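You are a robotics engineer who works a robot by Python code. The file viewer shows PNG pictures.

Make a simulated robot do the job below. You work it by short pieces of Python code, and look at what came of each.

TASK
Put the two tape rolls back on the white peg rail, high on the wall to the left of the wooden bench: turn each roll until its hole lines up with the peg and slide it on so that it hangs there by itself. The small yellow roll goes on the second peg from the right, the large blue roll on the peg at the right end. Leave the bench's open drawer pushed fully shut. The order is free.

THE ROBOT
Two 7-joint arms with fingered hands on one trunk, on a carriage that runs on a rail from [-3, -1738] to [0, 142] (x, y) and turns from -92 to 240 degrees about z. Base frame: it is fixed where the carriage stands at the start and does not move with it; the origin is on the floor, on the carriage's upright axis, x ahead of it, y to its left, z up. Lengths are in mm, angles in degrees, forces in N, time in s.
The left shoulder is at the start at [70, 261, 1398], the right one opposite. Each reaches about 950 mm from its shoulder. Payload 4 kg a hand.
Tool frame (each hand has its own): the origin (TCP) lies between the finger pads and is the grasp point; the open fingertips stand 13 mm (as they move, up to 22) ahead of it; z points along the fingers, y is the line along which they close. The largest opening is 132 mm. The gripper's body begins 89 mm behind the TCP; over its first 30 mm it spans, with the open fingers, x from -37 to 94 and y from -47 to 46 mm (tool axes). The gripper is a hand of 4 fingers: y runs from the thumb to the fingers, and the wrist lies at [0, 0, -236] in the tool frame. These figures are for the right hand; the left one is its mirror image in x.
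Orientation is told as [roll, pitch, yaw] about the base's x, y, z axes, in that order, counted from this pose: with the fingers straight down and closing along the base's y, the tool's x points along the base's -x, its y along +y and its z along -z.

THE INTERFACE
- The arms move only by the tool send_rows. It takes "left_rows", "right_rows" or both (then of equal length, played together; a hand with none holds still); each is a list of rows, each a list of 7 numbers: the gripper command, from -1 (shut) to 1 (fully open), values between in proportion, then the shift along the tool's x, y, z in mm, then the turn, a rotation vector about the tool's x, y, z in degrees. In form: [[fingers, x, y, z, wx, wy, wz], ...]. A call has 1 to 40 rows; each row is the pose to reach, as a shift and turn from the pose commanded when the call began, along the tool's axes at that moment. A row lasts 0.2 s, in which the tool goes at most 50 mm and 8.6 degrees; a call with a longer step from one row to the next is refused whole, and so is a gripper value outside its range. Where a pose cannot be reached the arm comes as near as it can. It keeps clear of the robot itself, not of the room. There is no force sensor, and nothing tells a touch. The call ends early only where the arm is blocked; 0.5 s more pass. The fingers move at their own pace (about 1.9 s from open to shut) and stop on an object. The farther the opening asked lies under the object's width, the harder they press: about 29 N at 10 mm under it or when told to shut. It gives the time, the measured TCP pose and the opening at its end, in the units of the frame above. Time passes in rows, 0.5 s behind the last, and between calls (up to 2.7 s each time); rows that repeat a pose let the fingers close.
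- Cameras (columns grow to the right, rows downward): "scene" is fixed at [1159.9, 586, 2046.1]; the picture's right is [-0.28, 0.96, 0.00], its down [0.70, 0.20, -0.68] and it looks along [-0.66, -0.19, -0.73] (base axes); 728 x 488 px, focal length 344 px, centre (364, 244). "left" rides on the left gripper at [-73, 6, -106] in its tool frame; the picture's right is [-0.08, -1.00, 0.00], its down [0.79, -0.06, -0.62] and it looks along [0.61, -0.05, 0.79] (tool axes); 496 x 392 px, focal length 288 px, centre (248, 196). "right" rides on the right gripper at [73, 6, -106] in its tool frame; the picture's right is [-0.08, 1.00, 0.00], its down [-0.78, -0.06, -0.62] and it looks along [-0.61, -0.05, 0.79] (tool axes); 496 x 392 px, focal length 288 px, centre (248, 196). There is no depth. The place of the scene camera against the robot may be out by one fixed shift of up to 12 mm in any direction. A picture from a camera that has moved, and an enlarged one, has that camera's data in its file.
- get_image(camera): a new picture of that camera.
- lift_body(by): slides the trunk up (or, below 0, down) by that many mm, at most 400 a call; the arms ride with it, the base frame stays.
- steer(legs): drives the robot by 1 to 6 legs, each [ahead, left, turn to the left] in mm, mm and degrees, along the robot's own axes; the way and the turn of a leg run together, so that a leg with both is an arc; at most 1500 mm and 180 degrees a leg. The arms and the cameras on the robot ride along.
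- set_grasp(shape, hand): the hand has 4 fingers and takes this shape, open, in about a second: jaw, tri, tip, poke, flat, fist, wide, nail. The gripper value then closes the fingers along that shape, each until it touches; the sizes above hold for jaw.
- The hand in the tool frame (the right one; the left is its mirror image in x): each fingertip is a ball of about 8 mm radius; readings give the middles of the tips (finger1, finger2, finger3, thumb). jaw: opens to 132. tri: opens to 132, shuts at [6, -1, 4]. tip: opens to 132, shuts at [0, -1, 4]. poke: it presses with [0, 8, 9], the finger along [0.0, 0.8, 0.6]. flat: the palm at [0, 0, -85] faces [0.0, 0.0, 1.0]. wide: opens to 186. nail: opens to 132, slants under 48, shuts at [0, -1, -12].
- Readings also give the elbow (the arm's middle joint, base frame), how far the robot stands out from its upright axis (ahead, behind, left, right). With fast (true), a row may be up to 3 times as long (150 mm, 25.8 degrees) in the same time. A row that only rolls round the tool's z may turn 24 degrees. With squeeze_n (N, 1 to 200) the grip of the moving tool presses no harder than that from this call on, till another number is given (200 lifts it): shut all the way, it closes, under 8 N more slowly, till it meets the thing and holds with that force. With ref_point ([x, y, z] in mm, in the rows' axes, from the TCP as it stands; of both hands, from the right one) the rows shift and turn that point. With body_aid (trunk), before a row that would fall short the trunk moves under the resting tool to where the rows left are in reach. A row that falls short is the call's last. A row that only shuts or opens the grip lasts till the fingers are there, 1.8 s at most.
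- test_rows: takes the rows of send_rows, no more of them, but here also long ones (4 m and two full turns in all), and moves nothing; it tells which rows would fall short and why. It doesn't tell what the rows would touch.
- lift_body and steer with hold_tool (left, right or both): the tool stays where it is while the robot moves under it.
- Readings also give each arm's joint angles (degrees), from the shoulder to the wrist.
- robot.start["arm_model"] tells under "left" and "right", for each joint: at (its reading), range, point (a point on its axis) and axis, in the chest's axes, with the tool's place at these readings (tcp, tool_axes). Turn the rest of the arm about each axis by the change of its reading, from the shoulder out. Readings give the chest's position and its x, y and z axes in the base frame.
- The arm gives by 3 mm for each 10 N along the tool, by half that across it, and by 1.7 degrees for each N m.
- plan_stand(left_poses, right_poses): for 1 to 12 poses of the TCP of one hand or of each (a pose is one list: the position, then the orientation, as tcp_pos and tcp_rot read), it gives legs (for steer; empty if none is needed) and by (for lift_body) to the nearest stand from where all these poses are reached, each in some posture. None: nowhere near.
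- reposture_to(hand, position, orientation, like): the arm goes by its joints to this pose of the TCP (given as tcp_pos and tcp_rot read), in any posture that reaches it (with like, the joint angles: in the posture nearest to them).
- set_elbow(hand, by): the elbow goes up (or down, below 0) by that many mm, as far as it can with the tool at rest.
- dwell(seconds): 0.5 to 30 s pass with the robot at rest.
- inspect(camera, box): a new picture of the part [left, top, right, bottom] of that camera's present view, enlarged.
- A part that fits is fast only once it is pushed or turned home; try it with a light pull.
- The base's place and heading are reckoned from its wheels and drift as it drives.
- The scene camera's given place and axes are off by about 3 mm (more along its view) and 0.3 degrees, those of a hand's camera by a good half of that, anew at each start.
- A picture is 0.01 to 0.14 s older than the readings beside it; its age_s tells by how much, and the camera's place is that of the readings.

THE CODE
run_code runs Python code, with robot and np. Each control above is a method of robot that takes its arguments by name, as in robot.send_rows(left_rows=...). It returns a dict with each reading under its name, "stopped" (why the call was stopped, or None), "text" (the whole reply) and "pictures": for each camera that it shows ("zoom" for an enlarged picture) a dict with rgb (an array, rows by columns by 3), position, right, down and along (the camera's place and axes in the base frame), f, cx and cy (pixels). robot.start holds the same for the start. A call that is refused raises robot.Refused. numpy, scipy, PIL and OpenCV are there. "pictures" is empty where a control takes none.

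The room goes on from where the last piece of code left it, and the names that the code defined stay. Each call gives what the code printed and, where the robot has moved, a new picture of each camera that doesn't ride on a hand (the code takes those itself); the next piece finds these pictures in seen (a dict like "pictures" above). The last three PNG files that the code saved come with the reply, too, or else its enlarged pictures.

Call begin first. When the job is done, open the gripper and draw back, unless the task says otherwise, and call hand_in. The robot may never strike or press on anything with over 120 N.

Request:
begin()

```text
The code runs in /workdir/runs/start0.
time_s: 0.0
left_tcp_pos: [315.9, 367.2, 1614.3]
left_tcp_rot: [0.0, 0.1, 0.0]
left_gripper_width: 131.4
left_shape: jaw
left_fingertips: [[-22.9, 73.7, 5.2], [0.2, 74.0, 5.1], [22.5, 74.2, 5.4], [0.1, -76.0, 4.2]]
left_joint angles: [9.0, 138.9, 22.9, 87.9, -36.4, 115.2, -72.8]
left_elbow: [53.4, 497.8, 1685.4]
right_tcp_pos: [481.7, 49.9, 1615.5]
right_tcp_rot: [0.0, 0.0, 0.0]
right_gripper_width: 131.6
right_shape: jaw
right_fingertips: [[22.6, 74.5, 5.2], [-0.5, 74.0, 5.1], [-22.7, 74.5, 5.5], [-0.6, -74.7, 4.0]]
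right_joint angles: [143.2, -7.2, -92.1, 49.2, 138.9, -115.2, -23.0]
right_elbow: [289.4, -181.5, 1690.0]
trunk travel left (down, up): [-875.0, 65.0]
robot x, y, heading: [2.3, 1.8, -0.0]
stands out: [528.0, 218.0, 577.0, 1948.0]
chest position: [1.1, -0.5, 1397.7]
chest axes: [[1.0, 0.0, 0.0], [0.0, 1.0, 0.0], [0.0, 0.0, 1.0]]
at 0 s; pictures: scene
```

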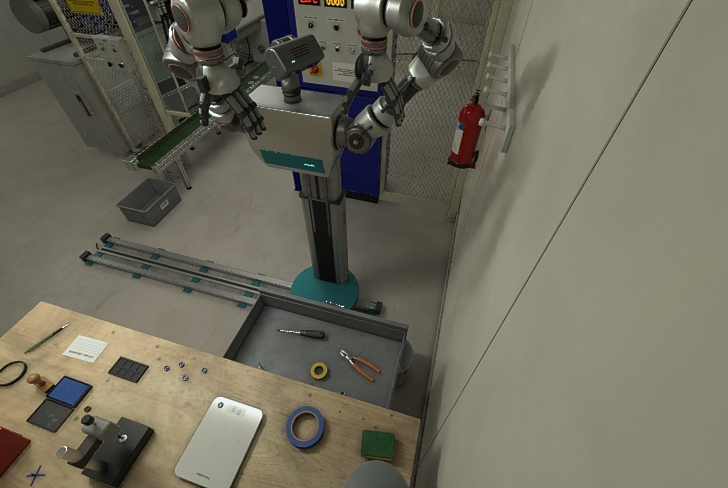

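```python
import numpy as np, json
from PIL import Image
print({k:v for k,v in robot.start.items() if k not in('pictures','text')})
r=robot.inspect(camera='scene',box=[440,20,560,180])
Image.fromarray(r['pictures']['zoom']['rgb']).save('z1.png')
for c in ['left','right']:
    r=robot.get_image(camera=c)
    p=r['pictures'][c]
    Image.fromarray(p['rgb']).save(c+'.png')
    print({k:v for k,v in p.items() if k!='rgb'})
```

```text
{'stopped': None, 'time_s': 0.0, 'left_tcp_pos': [315.9, 367.2, 1614.3], 'left_tcp_rot': [0.0, 0.1, 0.0], 'left_gripper_width': 131.4, 'left_shape': 'jaw', 'left_fingertips': [[-22.9, 73.7, 5.2], [0.2, 74.0, 5.1], [22.5, 74.2, 5.4], [0.1, -76.0, 4.2]], 'left_joint angles': [9.0, 138.9, 22.9, 87.9, -36.4, 115.2, -72.8], 'left_elbow': [53.4, 497.8, 1685.4], 'right_tcp_pos': [481.7, 49.9, 1615.5], 'right_tcp_rot': [0.0, 0.0, 0.0], 'right_gripper_width': 131.6, 'right_shape': 'jaw', 'right_fingertips': [[22.6, 74.5, 5.2], [-0.5, 74.0, 5.1], [-22.7, 74.5, 5.5], [-0.6, -74.7, 4.0]], 'right_joint angles': [143.2, -7.2, -92.1, 49.2, 138.9, -115.2, -23.0], 'right_elbow': [289.4, -181.5, 1690.0], 'trunk travel left (down, up)': [-875.0, 65.0], 'robot x, y, heading': [2.3, 1.8, -0.0], 'stands out': [528.0, 218.0, 577.0, 1948.0], 'chest position': [1.1, -0.5, 1397.7], 'chest axes': [[1.0, 0.0, 0.0], [0.0, 1.0, 0.0], [0.0, 0.0, 1.0]], 'arm_model': {'left': {'at': [9.02, 138.86, 22.89, 87.89, -36.41, 115.16, -72.77], 'range': [[-66.0, 170.0], [-23.0, 147.0], [-147.0, 147.0], [2.0, 144.0], [-164.0, 164.0], [-115.0, 115.0], [-172.0, 172.0]], 'point': [[70.0, 187.9, 0.0], [70.0, 261.0, 0.0], [56.8, 334.6, 83.1], [53.3, 497.0, 289.6], [140.0, 489.5, 357.3], [315.1, 367.3, 452.6], [315.0, 367.3, 397.6]], 'axis': [[0.0, -1.0, 0.0], [0.9876, 0.0, 0.1567], [0.118,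 -0.6579, -0.7438], [0.4791, 0.6938, -0.5376], [-0.8648, 0.2685, -0.4242], [0.2966, 0.955, -0.0002], [0.001, -0.0001, 1.0]], 'slides': [False, False, False, False, False, False, False], 'tcp': [314.9, 367.4, 216.3], 'tool_axes': [[-1.0, 0.0004, 0.001], [0.0004, 1.0, 0.0001], [-0.001, 0.0001, -1.0]]}, 'right': {'at': [143.2, -7.2, -92.14, 49.25, 138.89, -115.17, -23.01], 'range': [[-66.0, 170.0], [-23.0, 147.0], [-147.0, 147.0], [2.0, 144.0], [-164.0, 164.0], [-115.0, 115.0], [-172.0, 172.0]], 'point': [[70.0, -187.9, 0.0], [70.0, -261.0, 0.0], [136.4, -247.0, 88.8], [290.0, -183.3, 292.1], [342.4, -112.5, 358.5], [481.5, 49.3, 454.1], [481.5, 49.3, 399.1]], 'axis': [[0.0, -1.0, 0.0], [0.8007, 0.0, -0.5991], [0.5943, 0.1254, 0.7944], [-0.8029, 0.037, 0.5949], [0.3537, 0.8329, 0.4256], [0.9204, -0.391, 0.0001], [0.0002, 0.0004, -1.0]], 'slides': [False, False, False, False, False, False, False], 'tcp': [481.6, 49.4, 217.8], 'tool_axes': [[-1.0, 0.0001, -0.0002], [0.0001, 1.0, 0.0004], [0.0002, 0.0004, -1.0]]}}}
{'position': array([ 388.5,  371.7, 1719. ]), 'right': array([ 0.0778, -0.9969,  0.    ]), 'down': array([-0.7854, -0.0613,  0.6161]), 'along': array([-0.6141, -0.048 , -0.7877]), 'f': 288.4, 'cx': 248.0, 'cy': 196.0, 'age_s': 0.03}
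{'position': array([ 408.8,   55.7, 1722.4]), 'right': array([7.550e-02, 9.972e-01, 4.000e-04]), 'down': array([ 0.7841, -0.0596,  0.6177]), 'along': array([ 0.616 , -0.0464, -0.7864]), 'f': 288.4, 'cx': 248.0, 'cy': 196.0, 'age_s': 0.022}
at 0 s; pictures: z1.png, left.png, right.png
```

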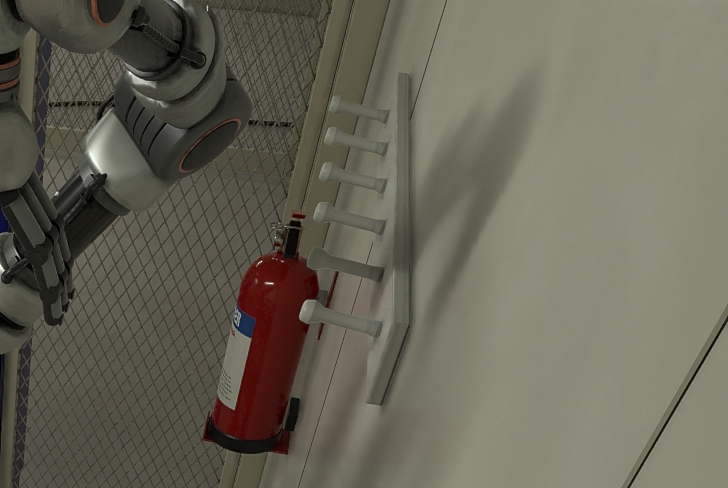

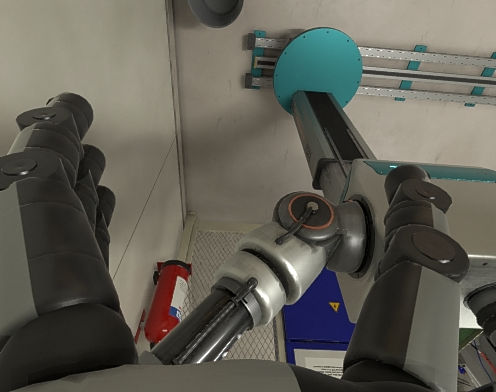

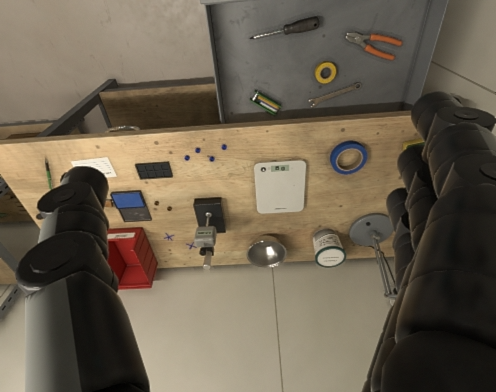

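```python
from scipy.spatial.transform import Rotation as Rot
import cv2
np.set_printoptions(precision=1,suppress=True)
def ray(p,u,v):
    d=np.array(p['along'])+np.array(p['right'])*(u-p['cx'])/p['f']+np.array(p['down'])*(v-p['cy'])/p['f']
    return np.array(p['position'],float),d/np.linalg.norm(d)
def proj(p,X):
    d=np.array(X,float)-p['position']
    z=d@p['along']
    return np.array([p['cx']+p['f']*(d@p['right'])/z,p['cy']+p['f']*(d@p['down'])/z])
def tri(*obs):
    A=np.zeros((3,3));b=np.zeros(3);rs=[]
    for p,u,v in obs:
        o,d=ray(p,u,v);M=np.eye(3)-np.outer(d,d);A+=M;b+=M@o;rs.append((o,M))
    X=np.linalg.solve(A,b)
    return X,np.array([np.linalg.norm(M@(X-o)) for o,M in rs])
def onpl(p,u,v,ax,val):
    o,d=ray(p,u,v);return o+d*(val-o[ax])/d[ax]
def save(p,n): Image.fromarray(p['rgb']).save(n+'.png')
def zoom(c,box,n):
    p=robot.inspect(camera=c,box=list(box))['pictures']['zoom'];save(p,n);return p
def pic(c,n=None):
    p=robot.get_image(camera=c)['pictures'][c]
    if n: save(p,n)
    return p
S0=pic('scene');R0=pic('right')
zs1=zoom('scene',[210,270,450,470],'a')
zr1=zoom('right',[200,0,460,200],'b')
zs2=zoom('scene',[470,40,530,160],'c')
for z in (zs1,zr1,zs2): print(z['rgb'].shape,{k:v for k,v in z.items() if k!='rgb'})
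```

```text
(488, 728, 3) {'position': array([1159.9,  586. , 2046.1]), 'right': array([-0.3,  1. ,  0. ]), 'down': array([ 0.7,  0.2, -0.7]), 'along': array([-0.7, -0.2, -0.7]), 'f': 840.6, 'cx': 447.0, 'cy': -63.4, 'age_s': 0.02}
(392, 496, 3) {'position': array([ 408.8,   55.7, 1722.4]), 'right': array([0.1, 1. , 0. ]), 'down': array([ 0.8, -0.1,  0.6]), 'along': array([ 0.6, -0. , -0.8]), 'f': 550.2, 'cx': 91.6, 'cy': 373.9, 'age_s': 0.022}
(488, 728, 3) {'position': array([1159.9,  586. , 2046.1]), 'right': array([-0.3,  1. ,  0. ]), 'down': array([ 0.7,  0.2, -0.7]), 'along': array([-0.7, -0.2, -0.7]), 'f': 1401.0, 'cx': -189.1, 'cy': 829.6, 'age_s': 0.02}
at 0 s; pictures: a.png, b.png, c.png
```

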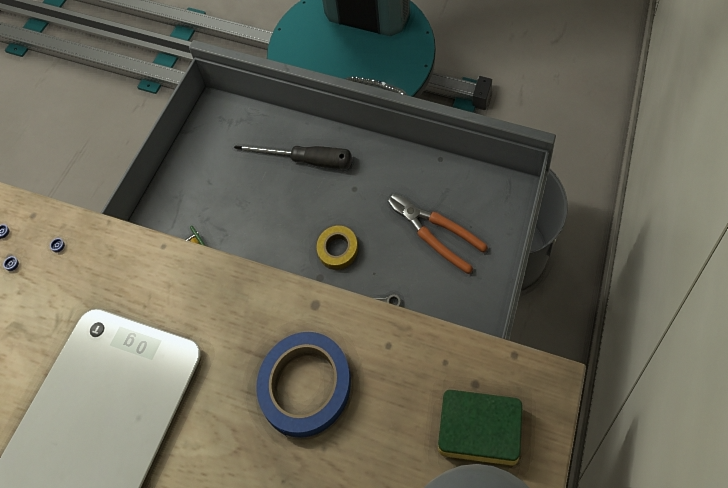

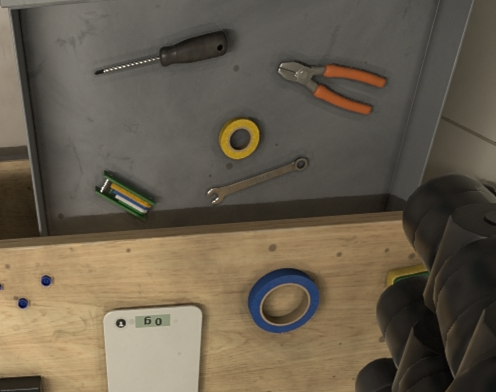

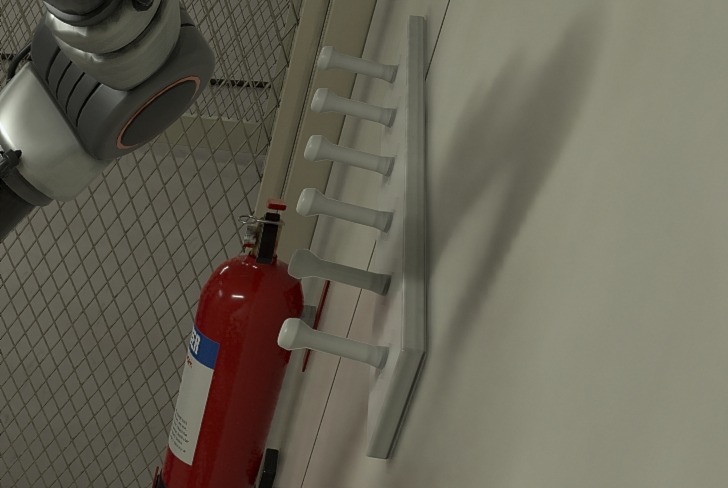

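```python
print('yellow',tri((zs1,337,245),(zr1,239.5,139.5)))
print('blue',tri((zs1,303,382),(zr1,284,303)))
print('screwdrv tip',tri((zs1,235,148),(zr1,96,73)))
print('handle hole',tri((zs1,342,156),(zr1,219,47)))
print('bead',tri((zs1,57,245),(zr1,46,281)))
print('knot',tri((zs1,315,305),(zr1,272,247)))
print('wrench ring',tri((zs1,394,300),(zr1,301,163)))
print('plier',tri((zs1,488,250),(zr1,386,82)))
```

```text
yellow (array([686.3, 276.2, 769. ]), array([4.9, 4.9]))
blue (array([913.4, 337.3, 921.5]), array([6.4, 6.4]))
screwdrv tip (array([573.1,  46.3, 757. ]), array([5.3, 5.3]))
handle hole (array([548.1, 231.8, 781. ]), array([4.2, 4.2]))
bead (array([847. , -57.4, 911.2]), array([5.4, 5.4]))
knot (array([818.6, 311.1, 901.8]), array([5.8, 5.8]))
wrench ring (array([736.4, 386.4, 758.6]), array([5.7, 5.7]))
plier (array([621.3, 501.9, 753.8]), array([5.8, 5.8]))
at 0 s; pictures: none, as the robot has not moved
```

```python
print('wall/floor',onpl(zs1,648,60,2,0),onpl(zs1,600,330,2,0), onpl(S0,456,222,2,0))
print('bench corner',onpl(zs1,585,364,2,900),onpl(zs1,0,183,2,900))
for z in (820,850,870):
    print(z,'drawer front',onpl(zs1,191,42,2,z),onpl(zs1,555,135,2,z),onpl(zs1,103,211,2,z),onpl(zs1,512,340,2,z))
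for y in (700,720,740,760):
    print(y,[onpl(zs2,u,v,1,y) for u,v in [(380,357),(383,285),(385,222),(391,73)]])
```

```text
wall/floor [-364.5  757.2    0. ] [423.9 741.9   0. ] [-1146.9   745.3     0. ]
bench corner [793.7 661.6 900. ] [ 788.3 -203.4  900. ]
820 drawer front [ 434.8 -100.4  820. ] [437.2 560.4 820. ] [758.1 -78.3 820. ] [765.7 565.  820. ]
850 drawer front [452.5 -83.6 850. ] [454.9 561.1 850. ] [767.9 -62.  850. ] [775.3 565.5 850. ]
870 drawer front [464.4 -72.4 870. ] [466.7 561.5 870. ] [774.4 -51.2 870. ] [781.8 565.9 870. ]
700 [array([ 288.6,  700. , 1612.3]), array([ 195.2,  700. , 1615.2]), array([  98.7,  700. , 1616.5]), array([-179.7,  700. , 1624.2])]
720 [array([ 135.7,  720. , 1536.2]), array([  26. ,  720. , 1539.7]), array([ -87.5,  720. , 1541.2]), array([-414.7,  720. , 1550.2])]
740 [array([ -17.1,  740. , 1460.1]), array([-143.2,  740. , 1464.1]), array([-273.7,  740. , 1465.8]), array([-649.7,  740. , 1476.2])]
760 [array([-170. ,  760. , 1384.1]), array([-312.5,  760. , 1388.5]), array([-459.9,  760. , 1390.5]), array([-884.7,  760. , 1402.2])]
at 0 s; pictures: none, as the robot has not moved
```

```python
R00=np.diag([-1.,1,-1])
def rpy2R(r): return Rot.from_euler('xyz',r,degrees=True).as_matrix()@R00
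def R2rpy(R): return Rot.from_matrix(R@R00.T).as_euler('xyz',degrees=True)
def Rax(z,y):
    z=np.array(z,float);z/=np.linalg.norm(z);y=np.array(y,float);y-=z*(y@z);y/=np.linalg.norm(y)
    return np.column_stack([np.cross(y,z),y,z])
last=dict(robot.start)
G={'left':1.0,'right':1.0}
def upd(r):
    global last
    for k,v in r.items():
        if k!='pictures': last[k]=v
    return r
def pose(h): return np.array(last[h+'_tcp_pos'],float),rpy2R(last[h+'_tcp_rot'])
def st(h=None):
    for a in ([h] if h else ['left','right']):
        print(a,last[a+'_tcp_pos'],last[a+'_tcp_rot'],'w',last[a+'_gripper_width'],'q',last[a+'_joint angles'],'elb',last[a+'_elbow'])
    print('  base',last['robot x, y, heading'],'chest',last['chest position'],'t',last['time_s'],'stopped',last['stopped'])
def mkrows(h,wps,step=40,astep=7,g=None):
    p0,R0_=pose(h);rows=[];pa,Ra=p0,R0_
    g=G[h] if g is None else g
    for pb,Rb in wps:
        pb=pa if pb is None else np.array(pb,float);Rb=Ra if Rb is None else Rb
        rv=Rot.from_matrix(Ra.T@Rb).as_rotvec()
        n=max(1,int(np.ceil(max(np.linalg.norm(pb-pa)/step,np.degrees(np.linalg.norm(rv))/astep))))
        for i in range(1,n+1):
            p=pa+(pb-pa)*i/n;R=Ra@Rot.from_rotvec(rv*i/n).as_matrix()
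            rows.append([float(g)]+[float(x) for x in R0_.T@(p-p0)]+[float(x) for x in Rot.from_matrix(R0_.T@R).as_rotvec(degrees=True)])
        pa,Ra=pb,Rb
    return rows
def test(h,wps,**k):
    rows=mkrows(h,wps,**k)
    if len(rows)>40: rows=mkrows(h,wps,step=100,astep=20)
    r=robot.test_rows(**{h+'_rows':rows});print(r['text']);return r
def move(h,wps,step=40,astep=7,g=None,**k):
    rows=mkrows(h,wps,step,astep,g)
    if g is not None:G[h]=g
    r=upd(robot.send_rows(**{h+'_rows':rows},**k))
    if r['stopped']: print('STOPPED',r['stopped'])
    return r
for y in ([0,0,1],[0,0,-1],[1,0,0],[-1,0,0]):
    R=Rax([0,1,0],y);print(y,R2rpy(R))
    test('left',[([250,450,1600],R)])
    print(robot.plan_stand(left_poses=[[250,560,1600]+list(R2rpy(R)),[250,700,1600]+list(R2rpy(R))])['text'])
```

```text
[0, 0, 1] [90.  0.  0.]
left hand would fall short: row 4, 5, 6, 7, 8, 9, 10, 11, 12, 13 (row 4: joint 2, 6 at its end (1 is at the shoulder); short by 9.0 mm and 8.0 degrees; another posture of the arm reaches the last pose; with body_aid the robot looks for a place from which the rows are in reach)
left fingertips at the last pose, as now bent (base frame): [[272.0, 455.0, 1674.0], [249.0, 455.0, 1674.0], [226.0, 455.0, 1674.0], [249.0, 454.0, 1524.0]]
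legs: []
by: 0.0
[0, 0, -1] [ -90.    0. -180.]
left hand would fall short: row 2, 3, 4, 5, 6, 7, 8, 9, 10, 11, 12, 13, 14, 15, 16, 17, 18, 19, 20, 21, 22, 23, 24, 25, 26 (row 2: joint 2, 6 at its end (1 is at the shoulder); short by 3.0 mm and 5.0 degrees; another posture of the arm reaches the last pose; with body_aid the robot looks for a place from which the rows are in reach)
left fingertips at the last pose, as now bent (base frame): [[226.0, 455.0, 1526.0], [249.0, 455.0, 1526.0], [272.0, 455.0, 1526.0], [249.0, 454.0, 1676.0]]
legs: []
by: 0.0
solution.py:74: UserWarning: Gimbal lock detected. Setting third angle to zero since it is not possible to uniquely determine all angles.
[1, 0, 0] [90. 90.  0.]
left hand would fall short: row 2, 3, 4, 5, 6, 7, 8, 9, 10, 11, 12, 13, 14, 15, 16, 17, 18 (row 2: joint 2, 6 at its end (1 is at the shoulder); short by 5.0 mm and 5.0 degrees; another posture of the arm reaches the last pose; with body_aid the robot looks for a place from which the rows are in reach)
left fingertips at the last pose, as now bent (base frame): [[323.0, 455.0, 1577.0], [323.0, 455.0, 1600.0], [323.0, 455.0, 1623.0], [173.0, 454.0, 1599.0]]
legs: []
by: 0.0
[-1, 0, 0] [ 90. -90.   0.]
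left hand would fall short: row 14, 15, 16, 17, 18 (row 14: joint 2, 6 at its end (1 is at the shoulder); short by 4.0 mm and 5.0 degrees; another posture of the arm reaches the last pose; with body_aid the robot looks for a place from which the rows are in reach)
left fingertips at the last pose, as now bent (base frame): [[175.0, 455.0, 1622.0], [175.0, 455.0, 1599.0], [175.0, 455.0, 1576.0], [325.0, 454.0, 1600.0]]
legs: []
by: 0.0
at 0 s; pictures: scene
```

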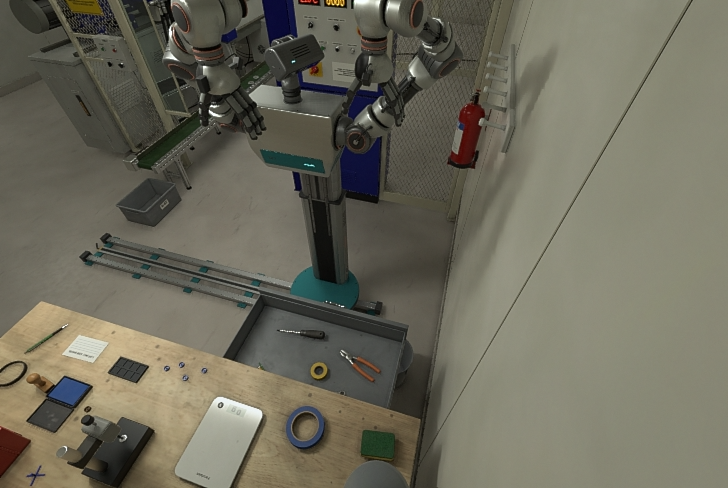

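```python
from scipy.optimize import least_squares
AM=robot.start['arm_model']
def fk(h,q,chest=None,C=None):
    m=AM[h]
    if chest is None: chest=np.array(last['chest position']);C=np.array(last['chest axes']).T
    R=np.eye(3);t=np.zeros(3);pts=[]
    for i in range(7):
        a=np.array(m['axis'][i]);a=a/np.linalg.norm(a);p=np.array(m['point'][i])
        pts.append(R@p+t)
        Ri=Rot.from_rotvec(a*np.radians(q[i]-m['at'][i])).as_matrix()
        t=t+R@(p-Ri@p);R=R@Ri
    P=R@np.array(m['tcp'])+t;Rt=R@np.array(m['tool_axes']).T
    return chest+C@P,C@Rt,[chest+C@x for x in pts]
def stand(y,hd,z): return np.array([0,y,z]),Rot.from_euler('z',hd,degrees=True).as_matrix()
def ik(h,P,R,q0,sd=(None,None),w=0.05,qref=None):
    rg=np.array(AM[h]['range']);mid=rg.mean(1);half=(rg[:,1]-rg[:,0])/2
    def f(q):
        p,Rt,_=fk(h,q,*sd)
        reg=w*20*((q-mid)/half)**3 if qref is None else w*0.2*(q-qref)
        return np.r_[p-P,5*Rot.from_matrix(Rt.T@R).as_rotvec(degrees=True),reg]
    s=least_squares(f,np.clip(q0,rg[:,0]+.1,rg[:,1]-.1),bounds=(rg[:,0],rg[:,1]),max_nfev=60)
    e=np.linalg.norm(s.fun[:6]);marg=np.min(np.minimum(s.x-rg[:,0],rg[:,1]-s.x))
    return s.x,e,marg,fk(h,s.x,*sd)[2][3]
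rng=np.random.default_rng(0)
def iks(h,P,R,sd=(None,None),n=12):
    rg=np.array(AM[h]['range']);out=[]
    for i in range(n):
        q,e,m,el=ik(h,np.array(P,float),R,rng.uniform(rg[:,0],rg[:,1]),sd)
        if e<2 and not any(np.abs(q-o[0]).max()<25 for o in out): out.append((q,e,m,el))
    out.sort(key=lambda o:-o[2])
    for q,e,m,el in out: print('   ',np.round(q),'marg',round(m),'elb',np.round(el))
    return out
for sd in [(0,0,1400),(-250,0,1400),(-150,45,1400)]:
    for y in ([0,0,1],[0,0,-1]):
        print(sd,y);iks('left',[200,660,1580],Rax([0,1,0],y),stand(*sd),8)
for sd in [(0,0,1200),(-150,0,1200)]:
    for yaw in (0,90,180,-90):
        print('pick',sd,yaw);iks('left',[690,276,765],rpy2R([0,0,yaw]),stand(*sd),6)
```

```text
(0, 0, 1400) [0, 0, 1]
    [ 81.   7.  30. 135. -63. -75. -42.] marg 9 elb [ 437.  324. 1369.]
    [  49.  140.  -17.  137. -130.  108.  -93.] marg 7 elb [-122.  507. 1606.]
(0, 0, 1400) [0, 0, -1]
(-250, 0, 1400) [0, 0, 1]
    [ 89.  27.  52. 100. -44. -52. -39.] marg 44 elb [ 390.  204. 1414.]
    [116.  16.  65. 100. -43. -36. -71.] marg 39 elb [ 379.  142. 1565.]
    [  9.  64.  54. 105. -15. -84.  26.] marg 31 elb [ 109.  357. 1263.]
    [106. 115. -78. 109.   5. -84.  63.] marg 31 elb [ -59.  361. 1371.]
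    [ 90.  26.  70. 113. 157.  52. 113.] marg 7 elb [ 393.  199. 1413.]
(-250, 0, 1400) [0, 0, -1]
    [ 95.  24.  55. 100. -45. -48. 134.] marg 38 elb [ 396.  187. 1449.]
    [  59.  130.  -43.  102. -151.   74.   73.] marg 13 elb [-111.  309. 1534.]
    [ 81.  31.  66. 113. 156.  58. -55.] marg 8 elb [ 374.  226. 1365.]
(-150, 45, 1400) [0, 0, 1]
    [ 70.  24. -34.  93. -27. -94.  44.] marg 21 elb [   8.  416. 1305.]
    [  92.   44.  -74.   99.    1. -101.   73.] marg 14 elb [ -96.  455. 1420.]
    [  67.   19.   -9.  105.  150.   91. -162.] marg 10 elb [  23.  404. 1289.]
    [-43. 140.  43. 105.  32. -90. 108.] marg 7 elb [-140.  397. 1604.]
(-150, 45, 1400) [0, 0, -1]
    [ 64.   0.   8. 107. 138.  78.   1.] marg 23 elb [ 106.  335. 1263.]
    [ 134.   41. -114.   92. -148.   91.   85.] marg 16 elb [-134.  402. 1597.]
    [ -40.  143.   55.   91. -142.   87.   90.] marg 4 elb [-128.  381. 1627.]
pick (0, 0, 1200) 0
    [ 73.  27. -91.  45. -94.  73. -72.] marg 42 elb [ 400.  405. 1100.]
    [ 73.  30. -94.  71.  80. -74. 133.] marg 39 elb [ 393.  420. 1099.]
    [  45.    4.  -17.   61.   16. -103.  103.] marg 12 elb [353. 280. 956.]
    [  48.  -14.   41.   66.  142.   99. -119.] marg 9 elb [360. 191. 975.]
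    [  82.  -23.  117.   45. -107.  -64.   70.] marg 0 elb [ 419.  141. 1138.]
pick (0, 0, 1200) 90
    [  69.   27.  -80.   45. -103.   77.   17.] marg 38 elb [ 395.  404. 1082.]
    [  82.  -23.  117.   45. -107.  -64.  160.] marg 0 elb [ 419.  141. 1138.]
pick (0, 0, 1200) 180
    [ 73.  27. -91.  45. -94.  73. 108.] marg 42 elb [ 400.  405. 1099.]
    [ 51. -18.  50.  67. 134.  96.  57.] marg 5 elb [365. 168. 990.]
pick (0, 0, 1200) -90
    [ 56.  25. -60.  69.  57. -90.  35.] marg 25 elb [ 368.  393. 1017.]
pick (-150, 0, 1200) 0
    [  80.   38. -107.   63.   93.  -66.  115.] marg 40 elb [ 375.  317. 1135.]
    [ 71.  36. -88.  35. -92.  73. -91.] marg 33 elb [ 374.  304. 1100.]
    [ 49.  10.  -2.  50.   8. -99.  85.] marg 16 elb [366. 177. 982.]
pick (-150, 0, 1200) 90
    [  67.   35.  -74.   35. -103.   77.   -1.] marg 33 elb [ 370.  303. 1084.]
    [ 75.  -7.  97.  35. -88. -73. 151.] marg 16 elb [ 430.   94. 1099.]
    [ 71. -10.  91.  62. 104.  78. -53.] marg 13 elb [ 422.   75. 1080.]
pick (-150, 0, 1200) 180
    [ 70.  39. -86.  62.  80. -75. -66.] marg 40 elb [ 361.  320. 1093.]
    [ 70.  36. -84.  35. -95.  74.  89.] marg 33 elb [ 373.  304. 1095.]
    [  76.   -7.  102.   35.  -93.  -71. -119.] marg 16 elb [ 432.   96. 1106.]
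    [ 66. -10.  81.  61. 113.  83.  39.] marg 13 elb [ 413.   80. 1055.]
pick (-150, 0, 1200) -90
    [ 68.  39. -83.  62.  78. -76.  24.] marg 39 elb [ 360.  319. 1088.]
    [ 66.  -7.  66.  37. -59. -83. -27.] marg 16 elb [ 416.   96. 1060.]
    [ 76.  -7.  99.  35. -91. -72. -29.] marg 16 elb [ 431.   95. 1103.]
at 0 s; pictures: none, as the robot has not moved
```

```python
r=upd(robot.steer(legs=[[0,-230,0]]));st()
RW=Rax([0,1,0],[0,0,1])
out=iks('left',[230,430,1580],RW,n=10)
```

```text
left [314.2, 145.6, 1612.2] [-0.3, 0.1, 0.0] w 131.4 q [9.0, 138.8, 22.9, 87.9, -36.4, 115.2, -72.8] elb [52.5, 268.5, 1688.6]
right [481.2, -171.8, 1614.6] [-0.4, 0.0, 0.0] w 131.6 q [143.2, -7.2, -92.1, 49.2, 138.9, -115.2, -23.0] elb [289.1, -408.5, 1689.4]
  base [0.5, -224.8, 0.0] chest [-1.2, -222.0, 1397.7] t 1.9 stopped None
    [ 76.   7.  27. 132. -66. -75. -33.] marg 12 elb [ 433.   98. 1334.]
    [  40.  140.  -12.  134. -128.  109.  -88.] marg 6 elb [ -87.  284. 1633.]
at 2 s; pictures: scene
```

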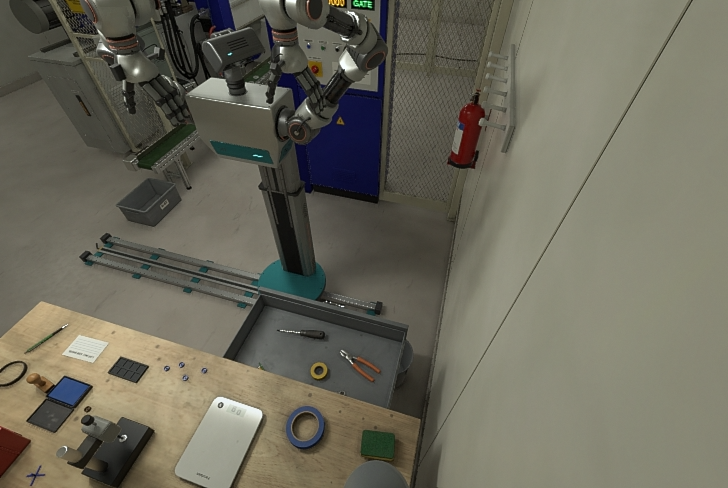

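```python
q,e,m,el=ik('left',np.array([330,430,1580.]),RW,np.array([85,10,40,120,-55,-55,-45.]));print(q,e,m,el)
r=upd(robot.reposture_to(hand='left',position=[330,430,1580],orientation=[90,0,0],like=[float(x) for x in q]));st()
L1=pic('left','l1')
```

```text
[ 65.8   8.   21.6 119.8 -71.9 -75.5  -9.4] 0.0015807577106421258 24.246386521769992 [ 416.2  101.5 1272.4]
Traceback (most recent call last):
  File "code8", line 3, in <module>
    r=upd(robot.reposture_to(hand='left',position=[330,430,1580],orientation=[90,0,0],like=[float(x) for x in q]));st()
          ~~~~~~~~~~~~~~~~~~^^^^^^^^^^^^^^^^^^^^^^^^^^^^^^^^^^^^^^^^^^^^^^^^^^^^^^^^^^^^^^^^^^^^^^^^^^^^^^^^^^^^^
Refused: it found no way there; nothing moved
at 2 s; pictures: scene
```

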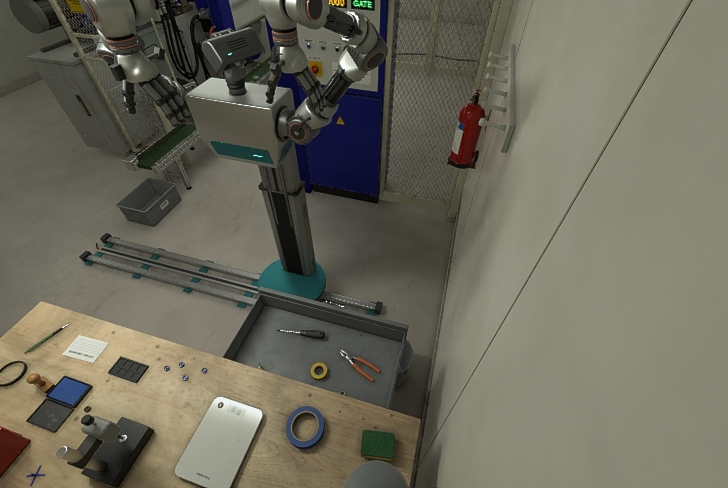

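```python
qa=np.array(last['left_joint angles']);qb=q.copy()
for s in np.linspace(0,1,11):
    qq=qa+(qb-qa)*s;P,R,pts=fk('left',qq);print(round(s,1),np.round(qq),P,R[:,2]*10,'elb',pts[3],'wr',pts[5])
```

```text
0.0 [  9. 139.  23.  88. -36. 115. -73.] [ 314.   146.1 1612.3] [ -0.  -0. -10.] elb [  52.8  276.4 1685. ] wr [ 314.4  147.2 1848.6]
0.1 [ 15. 126.  23.  91. -40.  96. -66.] [ 370.6  162.1 1611.4] [ 3.7 -2.5 -8.9] elb [  39.8  335.4 1622.7] wr [ 282.3  221.1 1822.4]
0.2 [ 20. 113.  23.  94. -43.  77. -60.] [ 417.4  171.6 1642.9] [ 6.6 -4.6 -5.9] elb [  42.8  378.9 1550.2] wr [ 260.5  279.3 1783.1]
0.3 [ 26. 100.  22.  97. -47.  58. -54.] [ 441.6  186.  1698.5] [ 8.1 -5.7 -1.6] elb [  63.1  404.7 1474.1] wr [ 250.8  320.1 1736.8]
0.4 [ 32.  86.  22. 101. -51.  39. -47.] [ 437.   214.2 1761.6] [ 7.8 -5.5  3.1] elb [  99.9  411.6 1401.1] wr [ 252.5  343.1 1689.5]
0.5 [ 37.  73.  22. 104. -54.  20. -41.] [ 406.6  259.8 1812.3] [ 6.  -3.8  7. ] elb [ 150.3  399.1 1337.3] wr [ 263.7  349.  1646.6]
0.6 [ 43.  60.  22. 107. -58.   1. -35.] [ 361.6  319.1 1833.1] [ 3.4 -0.8  9.4] elb [ 209.7  368.  1287.9] wr [ 280.9  339.1 1611.9]
0.7 [ 49.  47.  22. 110. -61. -18. -28.] [ 318.8  381.9 1814.1] [0.8 2.8 9.6] elb [ 272.3  319.7 1256.3] wr [ 300.1  315.8 1588. ]
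0.8 [ 54.  34.  22. 113. -65. -37. -22.] [ 294.6  432.2 1756.2] [-1.   6.4  7.7] elb [ 331.7  257.  1244. ] wr [ 317.1  281.8 1575.4]
0.9 [ 60.  21.  22. 117. -68. -56. -16.] [ 298.8  452.9 1671.7] [-1.2  9.   4.2] elb [ 381.6  182.9 1250.2] wr [ 328.   240.  1573.4]
1.0 [ 66.   8.  22. 120. -72. -75.  -9.] [ 330.  430. 1580.] [-0. 10.  0.] elb [ 416.2  101.5 1272.4] wr [ 329.9  193.7 1579.9]
at 2 s; pictures: none, as the robot has not moved
```

```python
def repo_q(h,qq):
    P,R,_=fk(h,qq)
    r=upd(robot.reposture_to(hand=h,position=[float(x) for x in P],orientation=[float(x) for x in R2rpy(R)],like=[float(x) for x in qq]));st(h);return r
repo_q('left',qa+(qb-qa)*0.55)
repo_q('left',qb)
L1=pic('left','l1')
```

```text
Traceback (most recent call last):
  File "code10", line 5, in <module>
    repo_q('left',qa+(qb-qa)*0.55)
    ~~~~~~^^^^^^^^^^^^^^^^^^^^^^^^
  File "code10", line 4, in repo_q
    r=upd(robot.reposture_to(hand=h,position=[float(x) for x in P],orientation=[float(x) for x in R2rpy(R)],like=[float(x) for x in qq]));st(h);return r
          ~~~~~~~~~~~~~~~~~~^^^^^^^^^^^^^^^^^^^^^^^^^^^^^^^^^^^^^^^^^^^^^^^^^^^^^^^^^^^^^^^^^^^^^^^^^^^^^^^^^^^^^^^^^^^^^^^^^^^^^^^^^^^^
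Refused: it found no way there; nothing moved
at 2 s; pictures: scene
```

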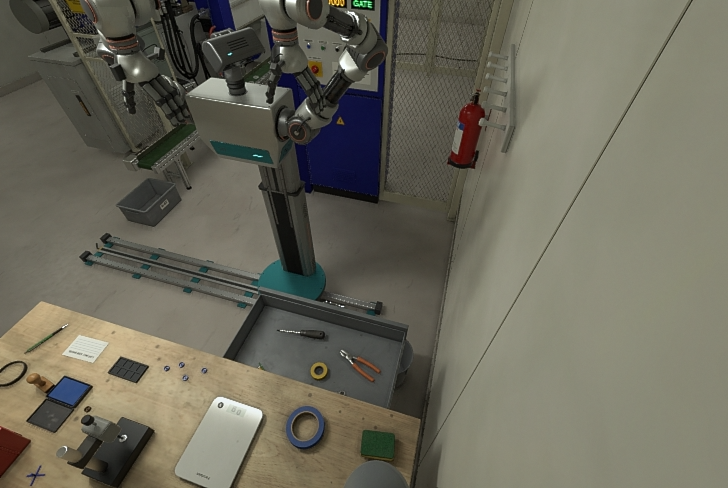

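```python
wps=[fk('left',qa+(qb-qa)*s)[:2] for s in (0.1,0.2,0.3)]
r=test('left',wps)
wps=[fk('left',qa+(qb-qa)*s)[:2] for s in np.linspace(0.1,1,10)]
print(len(mkrows('left',wps)))
r=test('left',wps)
```

```text
every row is in reach
left fingertips at the last pose, as now bent (base frame): [[477.0, 233.0, 1656.0], [465.0, 220.0, 1642.0], [453.0, 206.0, 1628.0], [427.0, 133.0, 1758.0]]
47
left hand would fall short: row 14 (row 14: joint 6 at its end (1 is at the shoulder); short by 28.0 mm and 244.0 degrees; another posture of the arm reaches the last pose; with body_aid the robot looks for a place from which the rows are in reach)
left fingertips at the last pose, as now bent (base frame): [[354.0, 429.0, 1657.0], [331.0, 429.0, 1657.0], [308.0, 429.0, 1657.0], [331.0, 429.0, 1507.0]]
at 2 s; pictures: scene
```

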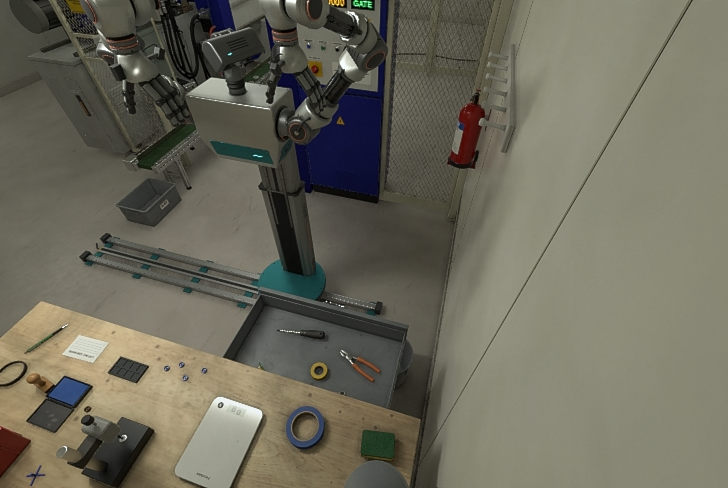

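```python
wps=[fk('left',qa+(qb-qa)*s)[:2] for s in (0.1,0.2,0.3,0.4)]
move('left',wps);st('left')
try:
    repo_q('left',qb)
except robot.Refused as e: print(e)
L1=pic('left','l1')
```

```text
left [438.3, 208.7, 1762.4] [-110.1, -27.9, 64.5] w 131.5 q [29.1, 86.6, 24.7, 100.7, -49.7, 38.7, -48.2] elb [99.2, 406.8, 1400.9]
  base [0.5, -224.9, 0.0] chest [-0.1, -226.9, 1398.4] t 5.7 stopped None
left [331.0, 424.1, 1583.7] [90.4, 0.2, 0.1] w 131.5 q [81.2, -14.7, 41.6, 119.1, -82.8, -46.4, -17.8] elb [435.2, -40.1, 1366.4]
  base [0.5, -224.9, 0.0] chest [0.0, -226.7, 1398.2] t 10.1 stopped None
at 10 s; pictures: scene, l1.png
```

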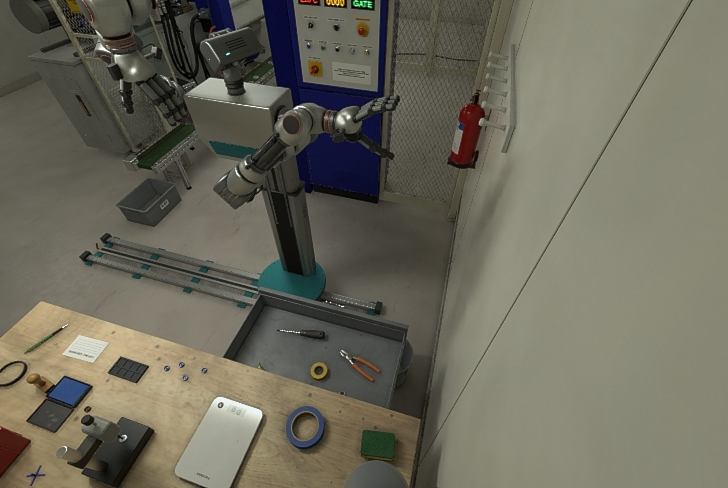

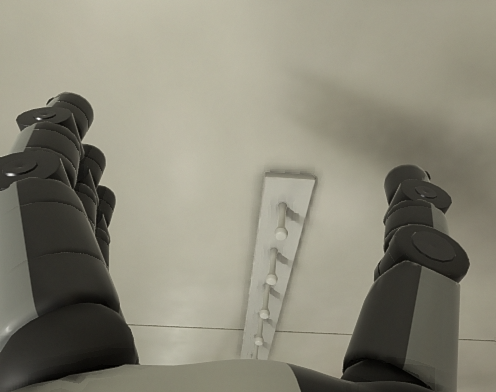

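```python
za=zoom('left',[220,160,340,300],'a')
print(tri((zs2,290,333),(L1,281,234)),tri((zs2,298,263),(L1,272,280)))
print(tri((zs2,385,357),(L1,283,207)))
```

```text
(array([  61.9,  658.9, 1509. ]), array([0.1, 0.1])) (array([ -65.1,  659. , 1508.4]), array([0.2, 0.2]))
(array([  58.5,  733.7, 1498.3]), array([0., 0.]))
at 10 s; pictures: a.png
```

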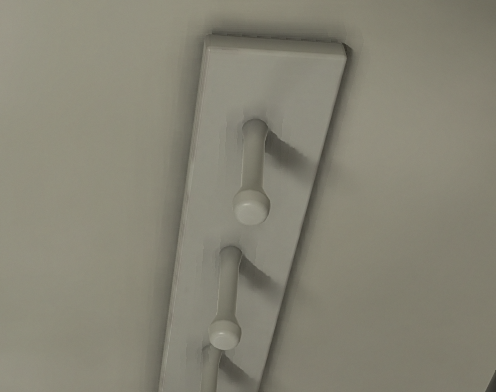

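```python
qn=np.array(last['left_joint angles'])
for sd in [(-225,0,1400),(-350,0,1400),(-300,20,1400),(-300,40,1400),(-225,0,1300),(-300,20,1300)]:
    print(sd)
    for P in ([60,560,1510],[60,700,1500],[-65,560,1510],[-65,700,1500]):
        q,e,m,el=ik('left',np.array(P,float),RW,qn,stand(*sd));print('   ',P,np.round(q),round(e,1),round(m),np.round(el))
```

```text
(-225, 0, 1400)
    [60, 560, 1510] [110.  24.  55. 134. -32. -75. -84.] 0.0 10 [ 375.  211. 1528.]
    [60, 700, 1500] [ 96.  39.  63. 110. -23. -63. -68.] 0.0 34 [ 341.  290. 1441.]
    [-65, 560, 1510] [131.  41.  44. 128. -33. -90. -96.] 0.0 16 [ 258.  295. 1593.]
    [-65, 700, 1500] [117.  52.  55. 106. -21. -74. -82.] 0.0 38 [ 249.  345. 1512.]
(-350, 0, 1400)
    [60, 560, 1510] [ 98.  37.  62. 112. -25. -65. -69.] 0.0 32 [ 346.  157. 1456.]
    [60, 700, 1500] [ 85.  53.  65.  82. -20. -49. -50.] 0.0 62 [ 272.  225. 1395.]
    [-65, 560, 1510] [115.  52.  54. 108. -22. -77. -80.] 0.0 36 [ 254.  219. 1507.]
    [-65, 700, 1500] [ 92.  66.  63.  79. -13. -58. -60.] 0.0 57 [ 194.  263. 1420.]
(-300, 20, 1400)
    [60, 560, 1510] [ 72.  10.  49. 120. -32. -67. -38.] 0.0 24 [ 277.  171. 1306.]
    [60, 700, 1500] [ 70.  24.  52.  93. -27. -52. -27.] 0.0 47 [ 215.  240. 1304.]
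    [-65, 560, 1510] [103.  16.  63. 122. -27. -74. -78.] 0.0 22 [ 249.  208. 1493.]
    [-65, 700, 1500] [ 83.  31.  62.  96. -17. -61. -52.] 0.0 48 [ 187.  278. 1377.]
(-300, 40, 1400)
    [60, 560, 1510] [ 55.   3.  20. 109. -38. -68.  -1.] 0.0 26 [ 112.  177. 1214.]
    [60, 700, 1500] [ 64.  10.  28.  80. -36. -49.   3.] 0.0 33 [  94.  226. 1267.]
    [-65, 560, 1510] [ 65.   3.  39. 118. -25. -72. -29.] 0.0 26 [ 129.  196. 1268.]
    [-65, 700, 1500] [ 73.  10.  47.  89. -23. -52. -29.] 0.0 33 [ 100.  239. 1313.]
(-225, 0, 1300)
    [60, 560, 1510] [116.  22.  42. 122. -47. -70. -74.] 0.0 22 [ 364.  193. 1469.]
    [60, 700, 1500] [106.  39.  49. 100. -35. -63. -59.] 0.0 44 [ 327.  290. 1397.]
    [-65, 560, 1510] [135.  35.  32. 118. -45. -83. -86.] 0.0 26 [ 263.  262. 1527.]
    [-65, 700, 1500] [123.  51.  40.  97. -31. -72. -70.] 0.0 43 [ 240.  338. 1440.]
(-300, 20, 1300)
    [60, 560, 1510] [ 95.   6.  48. 110. -45. -62. -48.] 0.0 29 [ 299.  150. 1355.]
    [60, 700, 1500] [ 90.  23.  48.  84. -38. -52. -33.] 0.0 46 [ 233.  241. 1320.]
    [-65, 560, 1510] [110.  16.  51. 112. -39. -72. -68.] 0.0 32 [ 237.  200. 1437.]
    [-65, 700, 1500] [106.  29.  56.  86. -32. -57. -58.] 0.0 52 [ 185.  262. 1403.]
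at 10 s; pictures: none, as the robot has not moved
```

```python
upd(robot.steer(legs=[[0,-125,0]]));st('left')
views=[]
for i,P in enumerate(([200,560,1510],[90,560,1590],[30,560,1440])):
    move('left',[(P,RW)]);upd(robot.dwell(seconds=0.5));st('left')
    p=pic('left')
    uv=np.array([proj(p,X) for X in ([62,659,1509],[60,734,1498],[-65,659,1508],[-65,734,1498])])
    c=(uv.max(0)+uv.min(0))/2;hh=max((uv.max(0)-uv.min(0))[1]/2+25,60)
    box=[max(0,c[0]-hh*1.265),max(0,c[1]-hh),min(496,c[0]+hh*1.265),min(392,c[1]+hh)]
    views.append(zoom('left',[int(b) for b in box],'v%d'%i));print(uv,box)
```

```text
left [331.5, 297.5, 1584.3] [90.4, 0.1, 0.1] w 131.5 q [81.2, -14.7, 41.6, 119.1, -82.8, -46.5, -17.7] elb [433.5, -168.0, 1363.6]
  base [3.9, -349.8, 0.3] chest [0.6, -354.6, 1397.9] t 11.9 stopped None
left [199.4, 560.4, 1509.2] [89.9, 0.0, -0.3] w 131.5 q [79.5, 26.1, 59.3, 105.5, -35.9, -51.5, -40.5] elb [391.4, 98.1, 1354.8]
  base [3.9, -349.7, 0.3] chest [0.2, -352.8, 1399.3] t 14.6 stopped None
[[237.5 234.9]
 [248.  192.3]
 [232.8 305.1]
 [241.6 259.3]] [np.float64(137.44504045387188), np.float64(167.27235042336918), np.float64(343.4116931578303), np.float64(330.0918387268937)]
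left [90.7, 559.7, 1589.1] [89.9, -0.1, 0.3] w 131.5 q [90.4, 40.8, 48.5, 103.9, -33.4, -66.7, -45.9] elb [338.3, 168.5, 1421.1]
  base [3.9, -349.8, 0.3] chest [-0.4, -354.1, 1396.3] t 16.5 stopped None
[[343.9 142.7]
 [334.6 109.8]
 [310.9 249.4]
 [308.6 204.7]] [np.float64(206.27997350047326), np.float64(84.78610318901771), np.float64(446.17376073581295), np.float64(274.42546068730996)]
left [29.5, 561.8, 1440.9] [90.1, 0.0, -0.1] w 131.5 q [80.3, 42.1, 73.5, 115.7, -12.8, -69.6, -64.5] elb [324.5, 178.2, 1362.0]
  base [3.9, -349.7, 0.3] chest [-0.2, -351.8, 1398.0] t 18.6 stopped None
[[144.5  44.4]
 [183.3  30.5]
 [165.6 199.8]
 [190.1 158.3]] [np.float64(28.57052254862208), np.float64(5.46570580963305), np.float64(306.022885929949), np.float64(224.79563733637372)]
at 19 s; pictures: scene, v0.png, v1.png, v2.png
```

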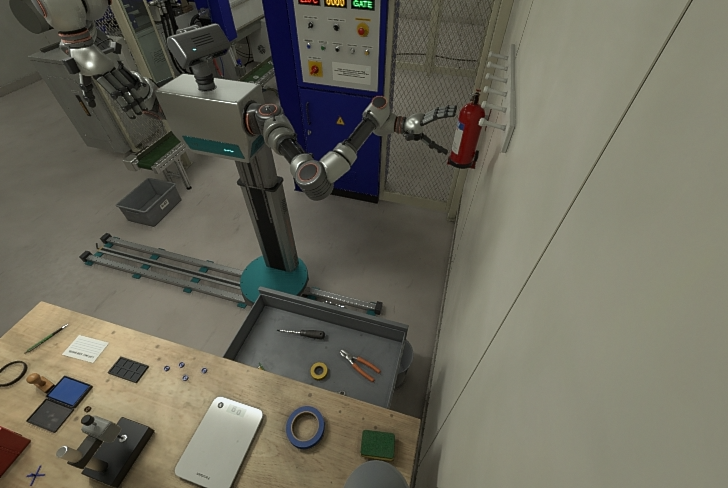

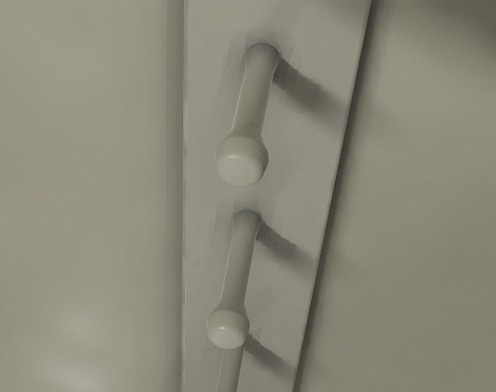

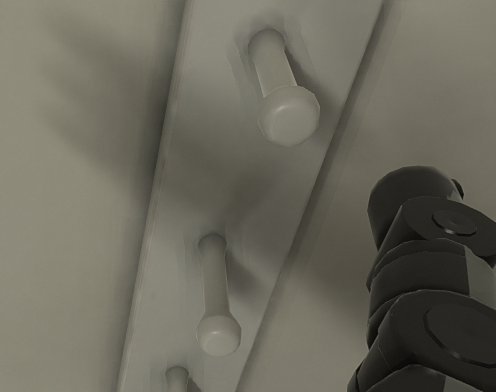

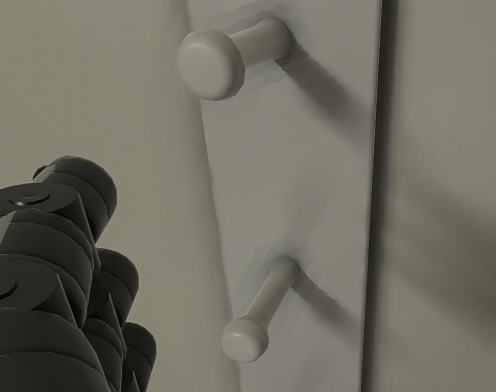

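```python
v0,v1,v2=views
K1=tri((v0,241.5,160),(v1,289,115.5),(v2,211,64));K2=tri((v0,228,327.5),(v1,219,335),(v2,245.5,340))
B1=tri((v0,262,60),(v1,267,46),(v2,271,37));B2=tri((v0,247,223),(v1,212,247),(v2,286,270))
print(K1,K2,B1,B2,sep='\n')
for v,w in ((v0,54),(v1,61),(v2,69)): print('knob dia',w/v['f']*((K1[0]-v['position'])@v['along']))
print('shaft',28/v0['f']*(((K1[0]+B1[0])/2-v0['position'])@v0['along']))
# roll sizes
for nm,X,ws in (('y',[686,276,769],(41,20)),('b',[913,337,921],(92,62))):
    print(nm,[w/zs1['f']*((np.array(X)-zs1['position'])@zs1['along']) for w in ws])
```

```text
(array([  64.2,  659.1, 1508.3]), array([1. , 0.3, 0.7]))
(array([ -60.1,  658.9, 1508.4]), array([1.3, 0.4, 0.9]))
(array([  64.6,  729. , 1500.2]), array([0.9, 0.8, 0.6]))
(array([ -60. ,  729.6, 1500. ]), array([1.2, 0.2, 1. ]))
knob dia 22.531536661756157
knob dia 23.36953406914918
knob dia 24.451574796980847
shaft 12.800748602730609
y [np.float64(63.54822069950035), np.float64(30.999132048536755)]
b [np.float64(112.88230578158459), np.float64(76.07285824411134)]
at 19 s; pictures: none, as the robot has not moved
```

```python
move('left',[([200,480,1480],RW)]);st('left')
RF=Rax([1,0,0],[0,0,1]);RD90=rpy2R([0,0,-90]);RD=rpy2R([0,0,180])
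Rm=Rax([1,1,0],[0,0,1])
wA=[([520,330,1400],Rm),([720,60,1350],RF)]
wB=[([720,0,1220],Rax([1,0,-1],[1,-1,1])),([600,0,1150],RD)]
r=test('left',wA);r=test('left',wA+wB)
```

```text
left [200.7, 478.8, 1477.7] [90.1, 0.0, -0.1] w 131.5 q [83.1, 13.1, 62.6, 121.9, -34.5, -52.1, -53.6] elb [426.1, 19.3, 1370.9]
  base [3.9, -349.8, 0.3] chest [0.1, -352.8, 1398.2] t 20.8 stopped None
every row is in reach
left fingertips at the last pose, as now bent (base frame): [[725.0, 39.0, 1425.0], [725.0, 62.0, 1425.0], [725.0, 85.0, 1425.0], [724.0, 62.0, 1275.0]]
every row is in reach
left fingertips at the last pose, as now bent (base frame): [[577.0, -73.0, 1146.0], [600.0, -73.0, 1146.0], [623.0, -73.0, 1146.0], [599.0, 77.0, 1147.0]]
at 21 s; pictures: scene
```

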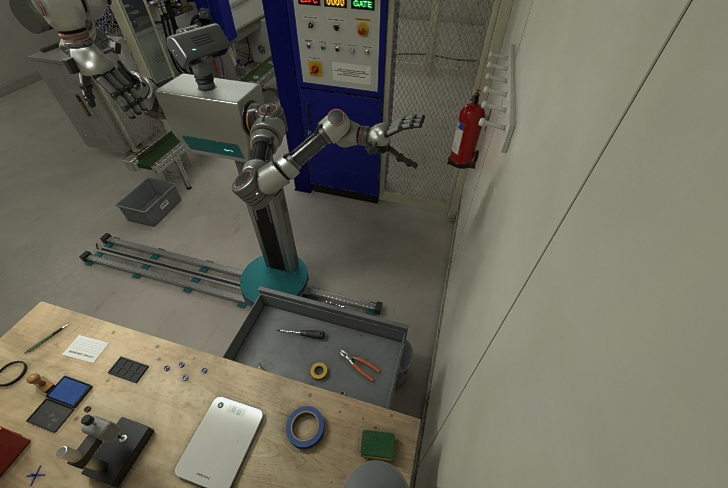

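```python
move('left',wA);st('left')
move('left',wB);st()
L2=pic('left','l2')
```

```text
left [720.9, 62.7, 1351.2] [90.0, 0.0, -89.9] w 131.5 q [39.0, -9.4, 24.3, 116.4, 14.1, -66.6, -28.3] elb [321.6, -139.8, 1129.9]
  base [3.9, -349.8, 0.3] chest [-0.8, -352.8, 1398.0] t 25.9 stopped None
left [598.2, -1.6, 1148.3] [-0.2, -0.1, 179.8] w 131.5 q [55.8, 43.2, -42.9, 103.5, 69.3, -115.7, -44.8] elb [317.2, 147.7, 1256.5]
right [481.5, -303.5, 1615.4] [0.0, -0.1, 0.0] w 131.6 q [143.2, -7.3, -92.0, 48.9, 138.8, -115.4, -23.1] elb [291.3, -536.4, 1686.3]
  base [3.9, -349.7, 0.3] chest [0.5, -352.4, 1396.8] t 30.2 stopped None
at 30 s; pictures: scene, l2.png
```

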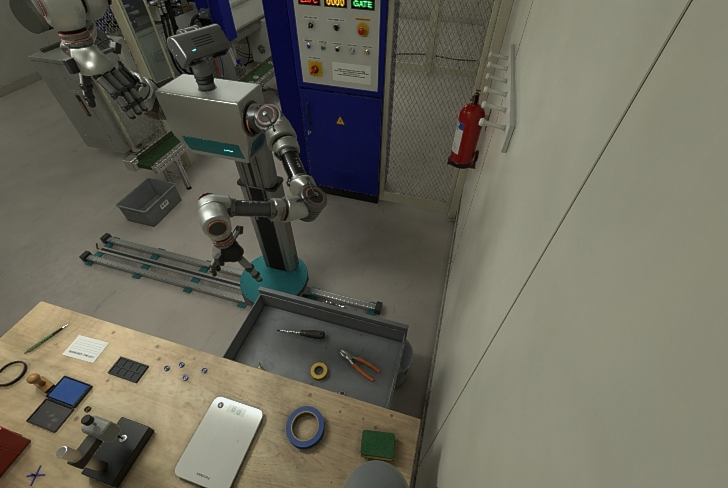

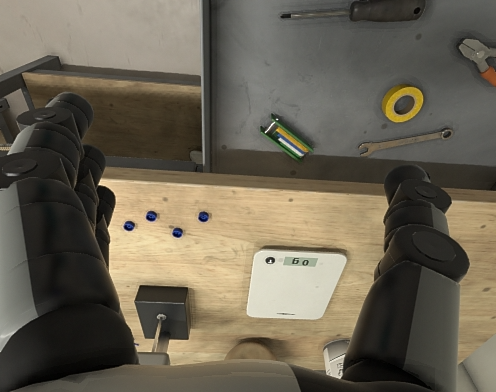

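```python
upd(robot.steer(legs=[[0,290,0]]));upd(robot.lift_body(by=-170));st('left')
Y0=np.array([686,276,769.])
def zoomat(c,X,hh,n):
    p=pic(c) if c!='scene' else S0
    u,v=proj(p,X);W,H=(728,488) if c=='scene' else (496,392)
    hw=hh*W/H
    u=min(max(u,hw),W-hw);v=min(max(v,hh),H-hh)
    return zoom(c,[int(u-hw),int(v-hh),int(u+hw),int(v+hh)],n)
move('left',[([560,290,960],RD)]);st('left')
y1=zoomat('left',Y0,50,'a')
move('left',[([680,276,900],RD)]);st('left')
y2=zoomat('left',Y0,70,'b');L3=pic('left','c')
```

```text
left [599.2, 289.0, 981.7] [-0.1, -0.1, 179.8] w 131.5 q [55.7, 43.1, -42.7, 103.4, 69.2, -115.8, -44.9] elb [316.8, 437.6, 1082.0]
  base [-0.5, -63.6, 0.1] chest [-0.2, -61.1, 1227.5] t 35.4 stopped None
left [558.8, 291.3, 958.7] [-0.2, -0.1, 179.9] w 131.5 q [53.9, 51.0, -48.3, 112.6, 73.5, -109.0, -39.4] elb [289.0, 472.3, 1096.1]
  base [-0.5, -63.6, 0.1] chest [-0.8, -61.4, 1228.8] t 36.3 stopped None
left [679.5, 273.9, 899.6] [0.2, 0.1, -179.6] w 131.5 q [64.8, 36.8, -62.5, 80.3, 68.3, -97.5, -52.4] elb [362.2, 397.8, 1104.2]
  base [-0.5, -63.5, 0.1] chest [-1.2, -59.8, 1225.3] t 37.8 stopped None
at 38 s; pictures: scene, a.png, b.png, c.png
```

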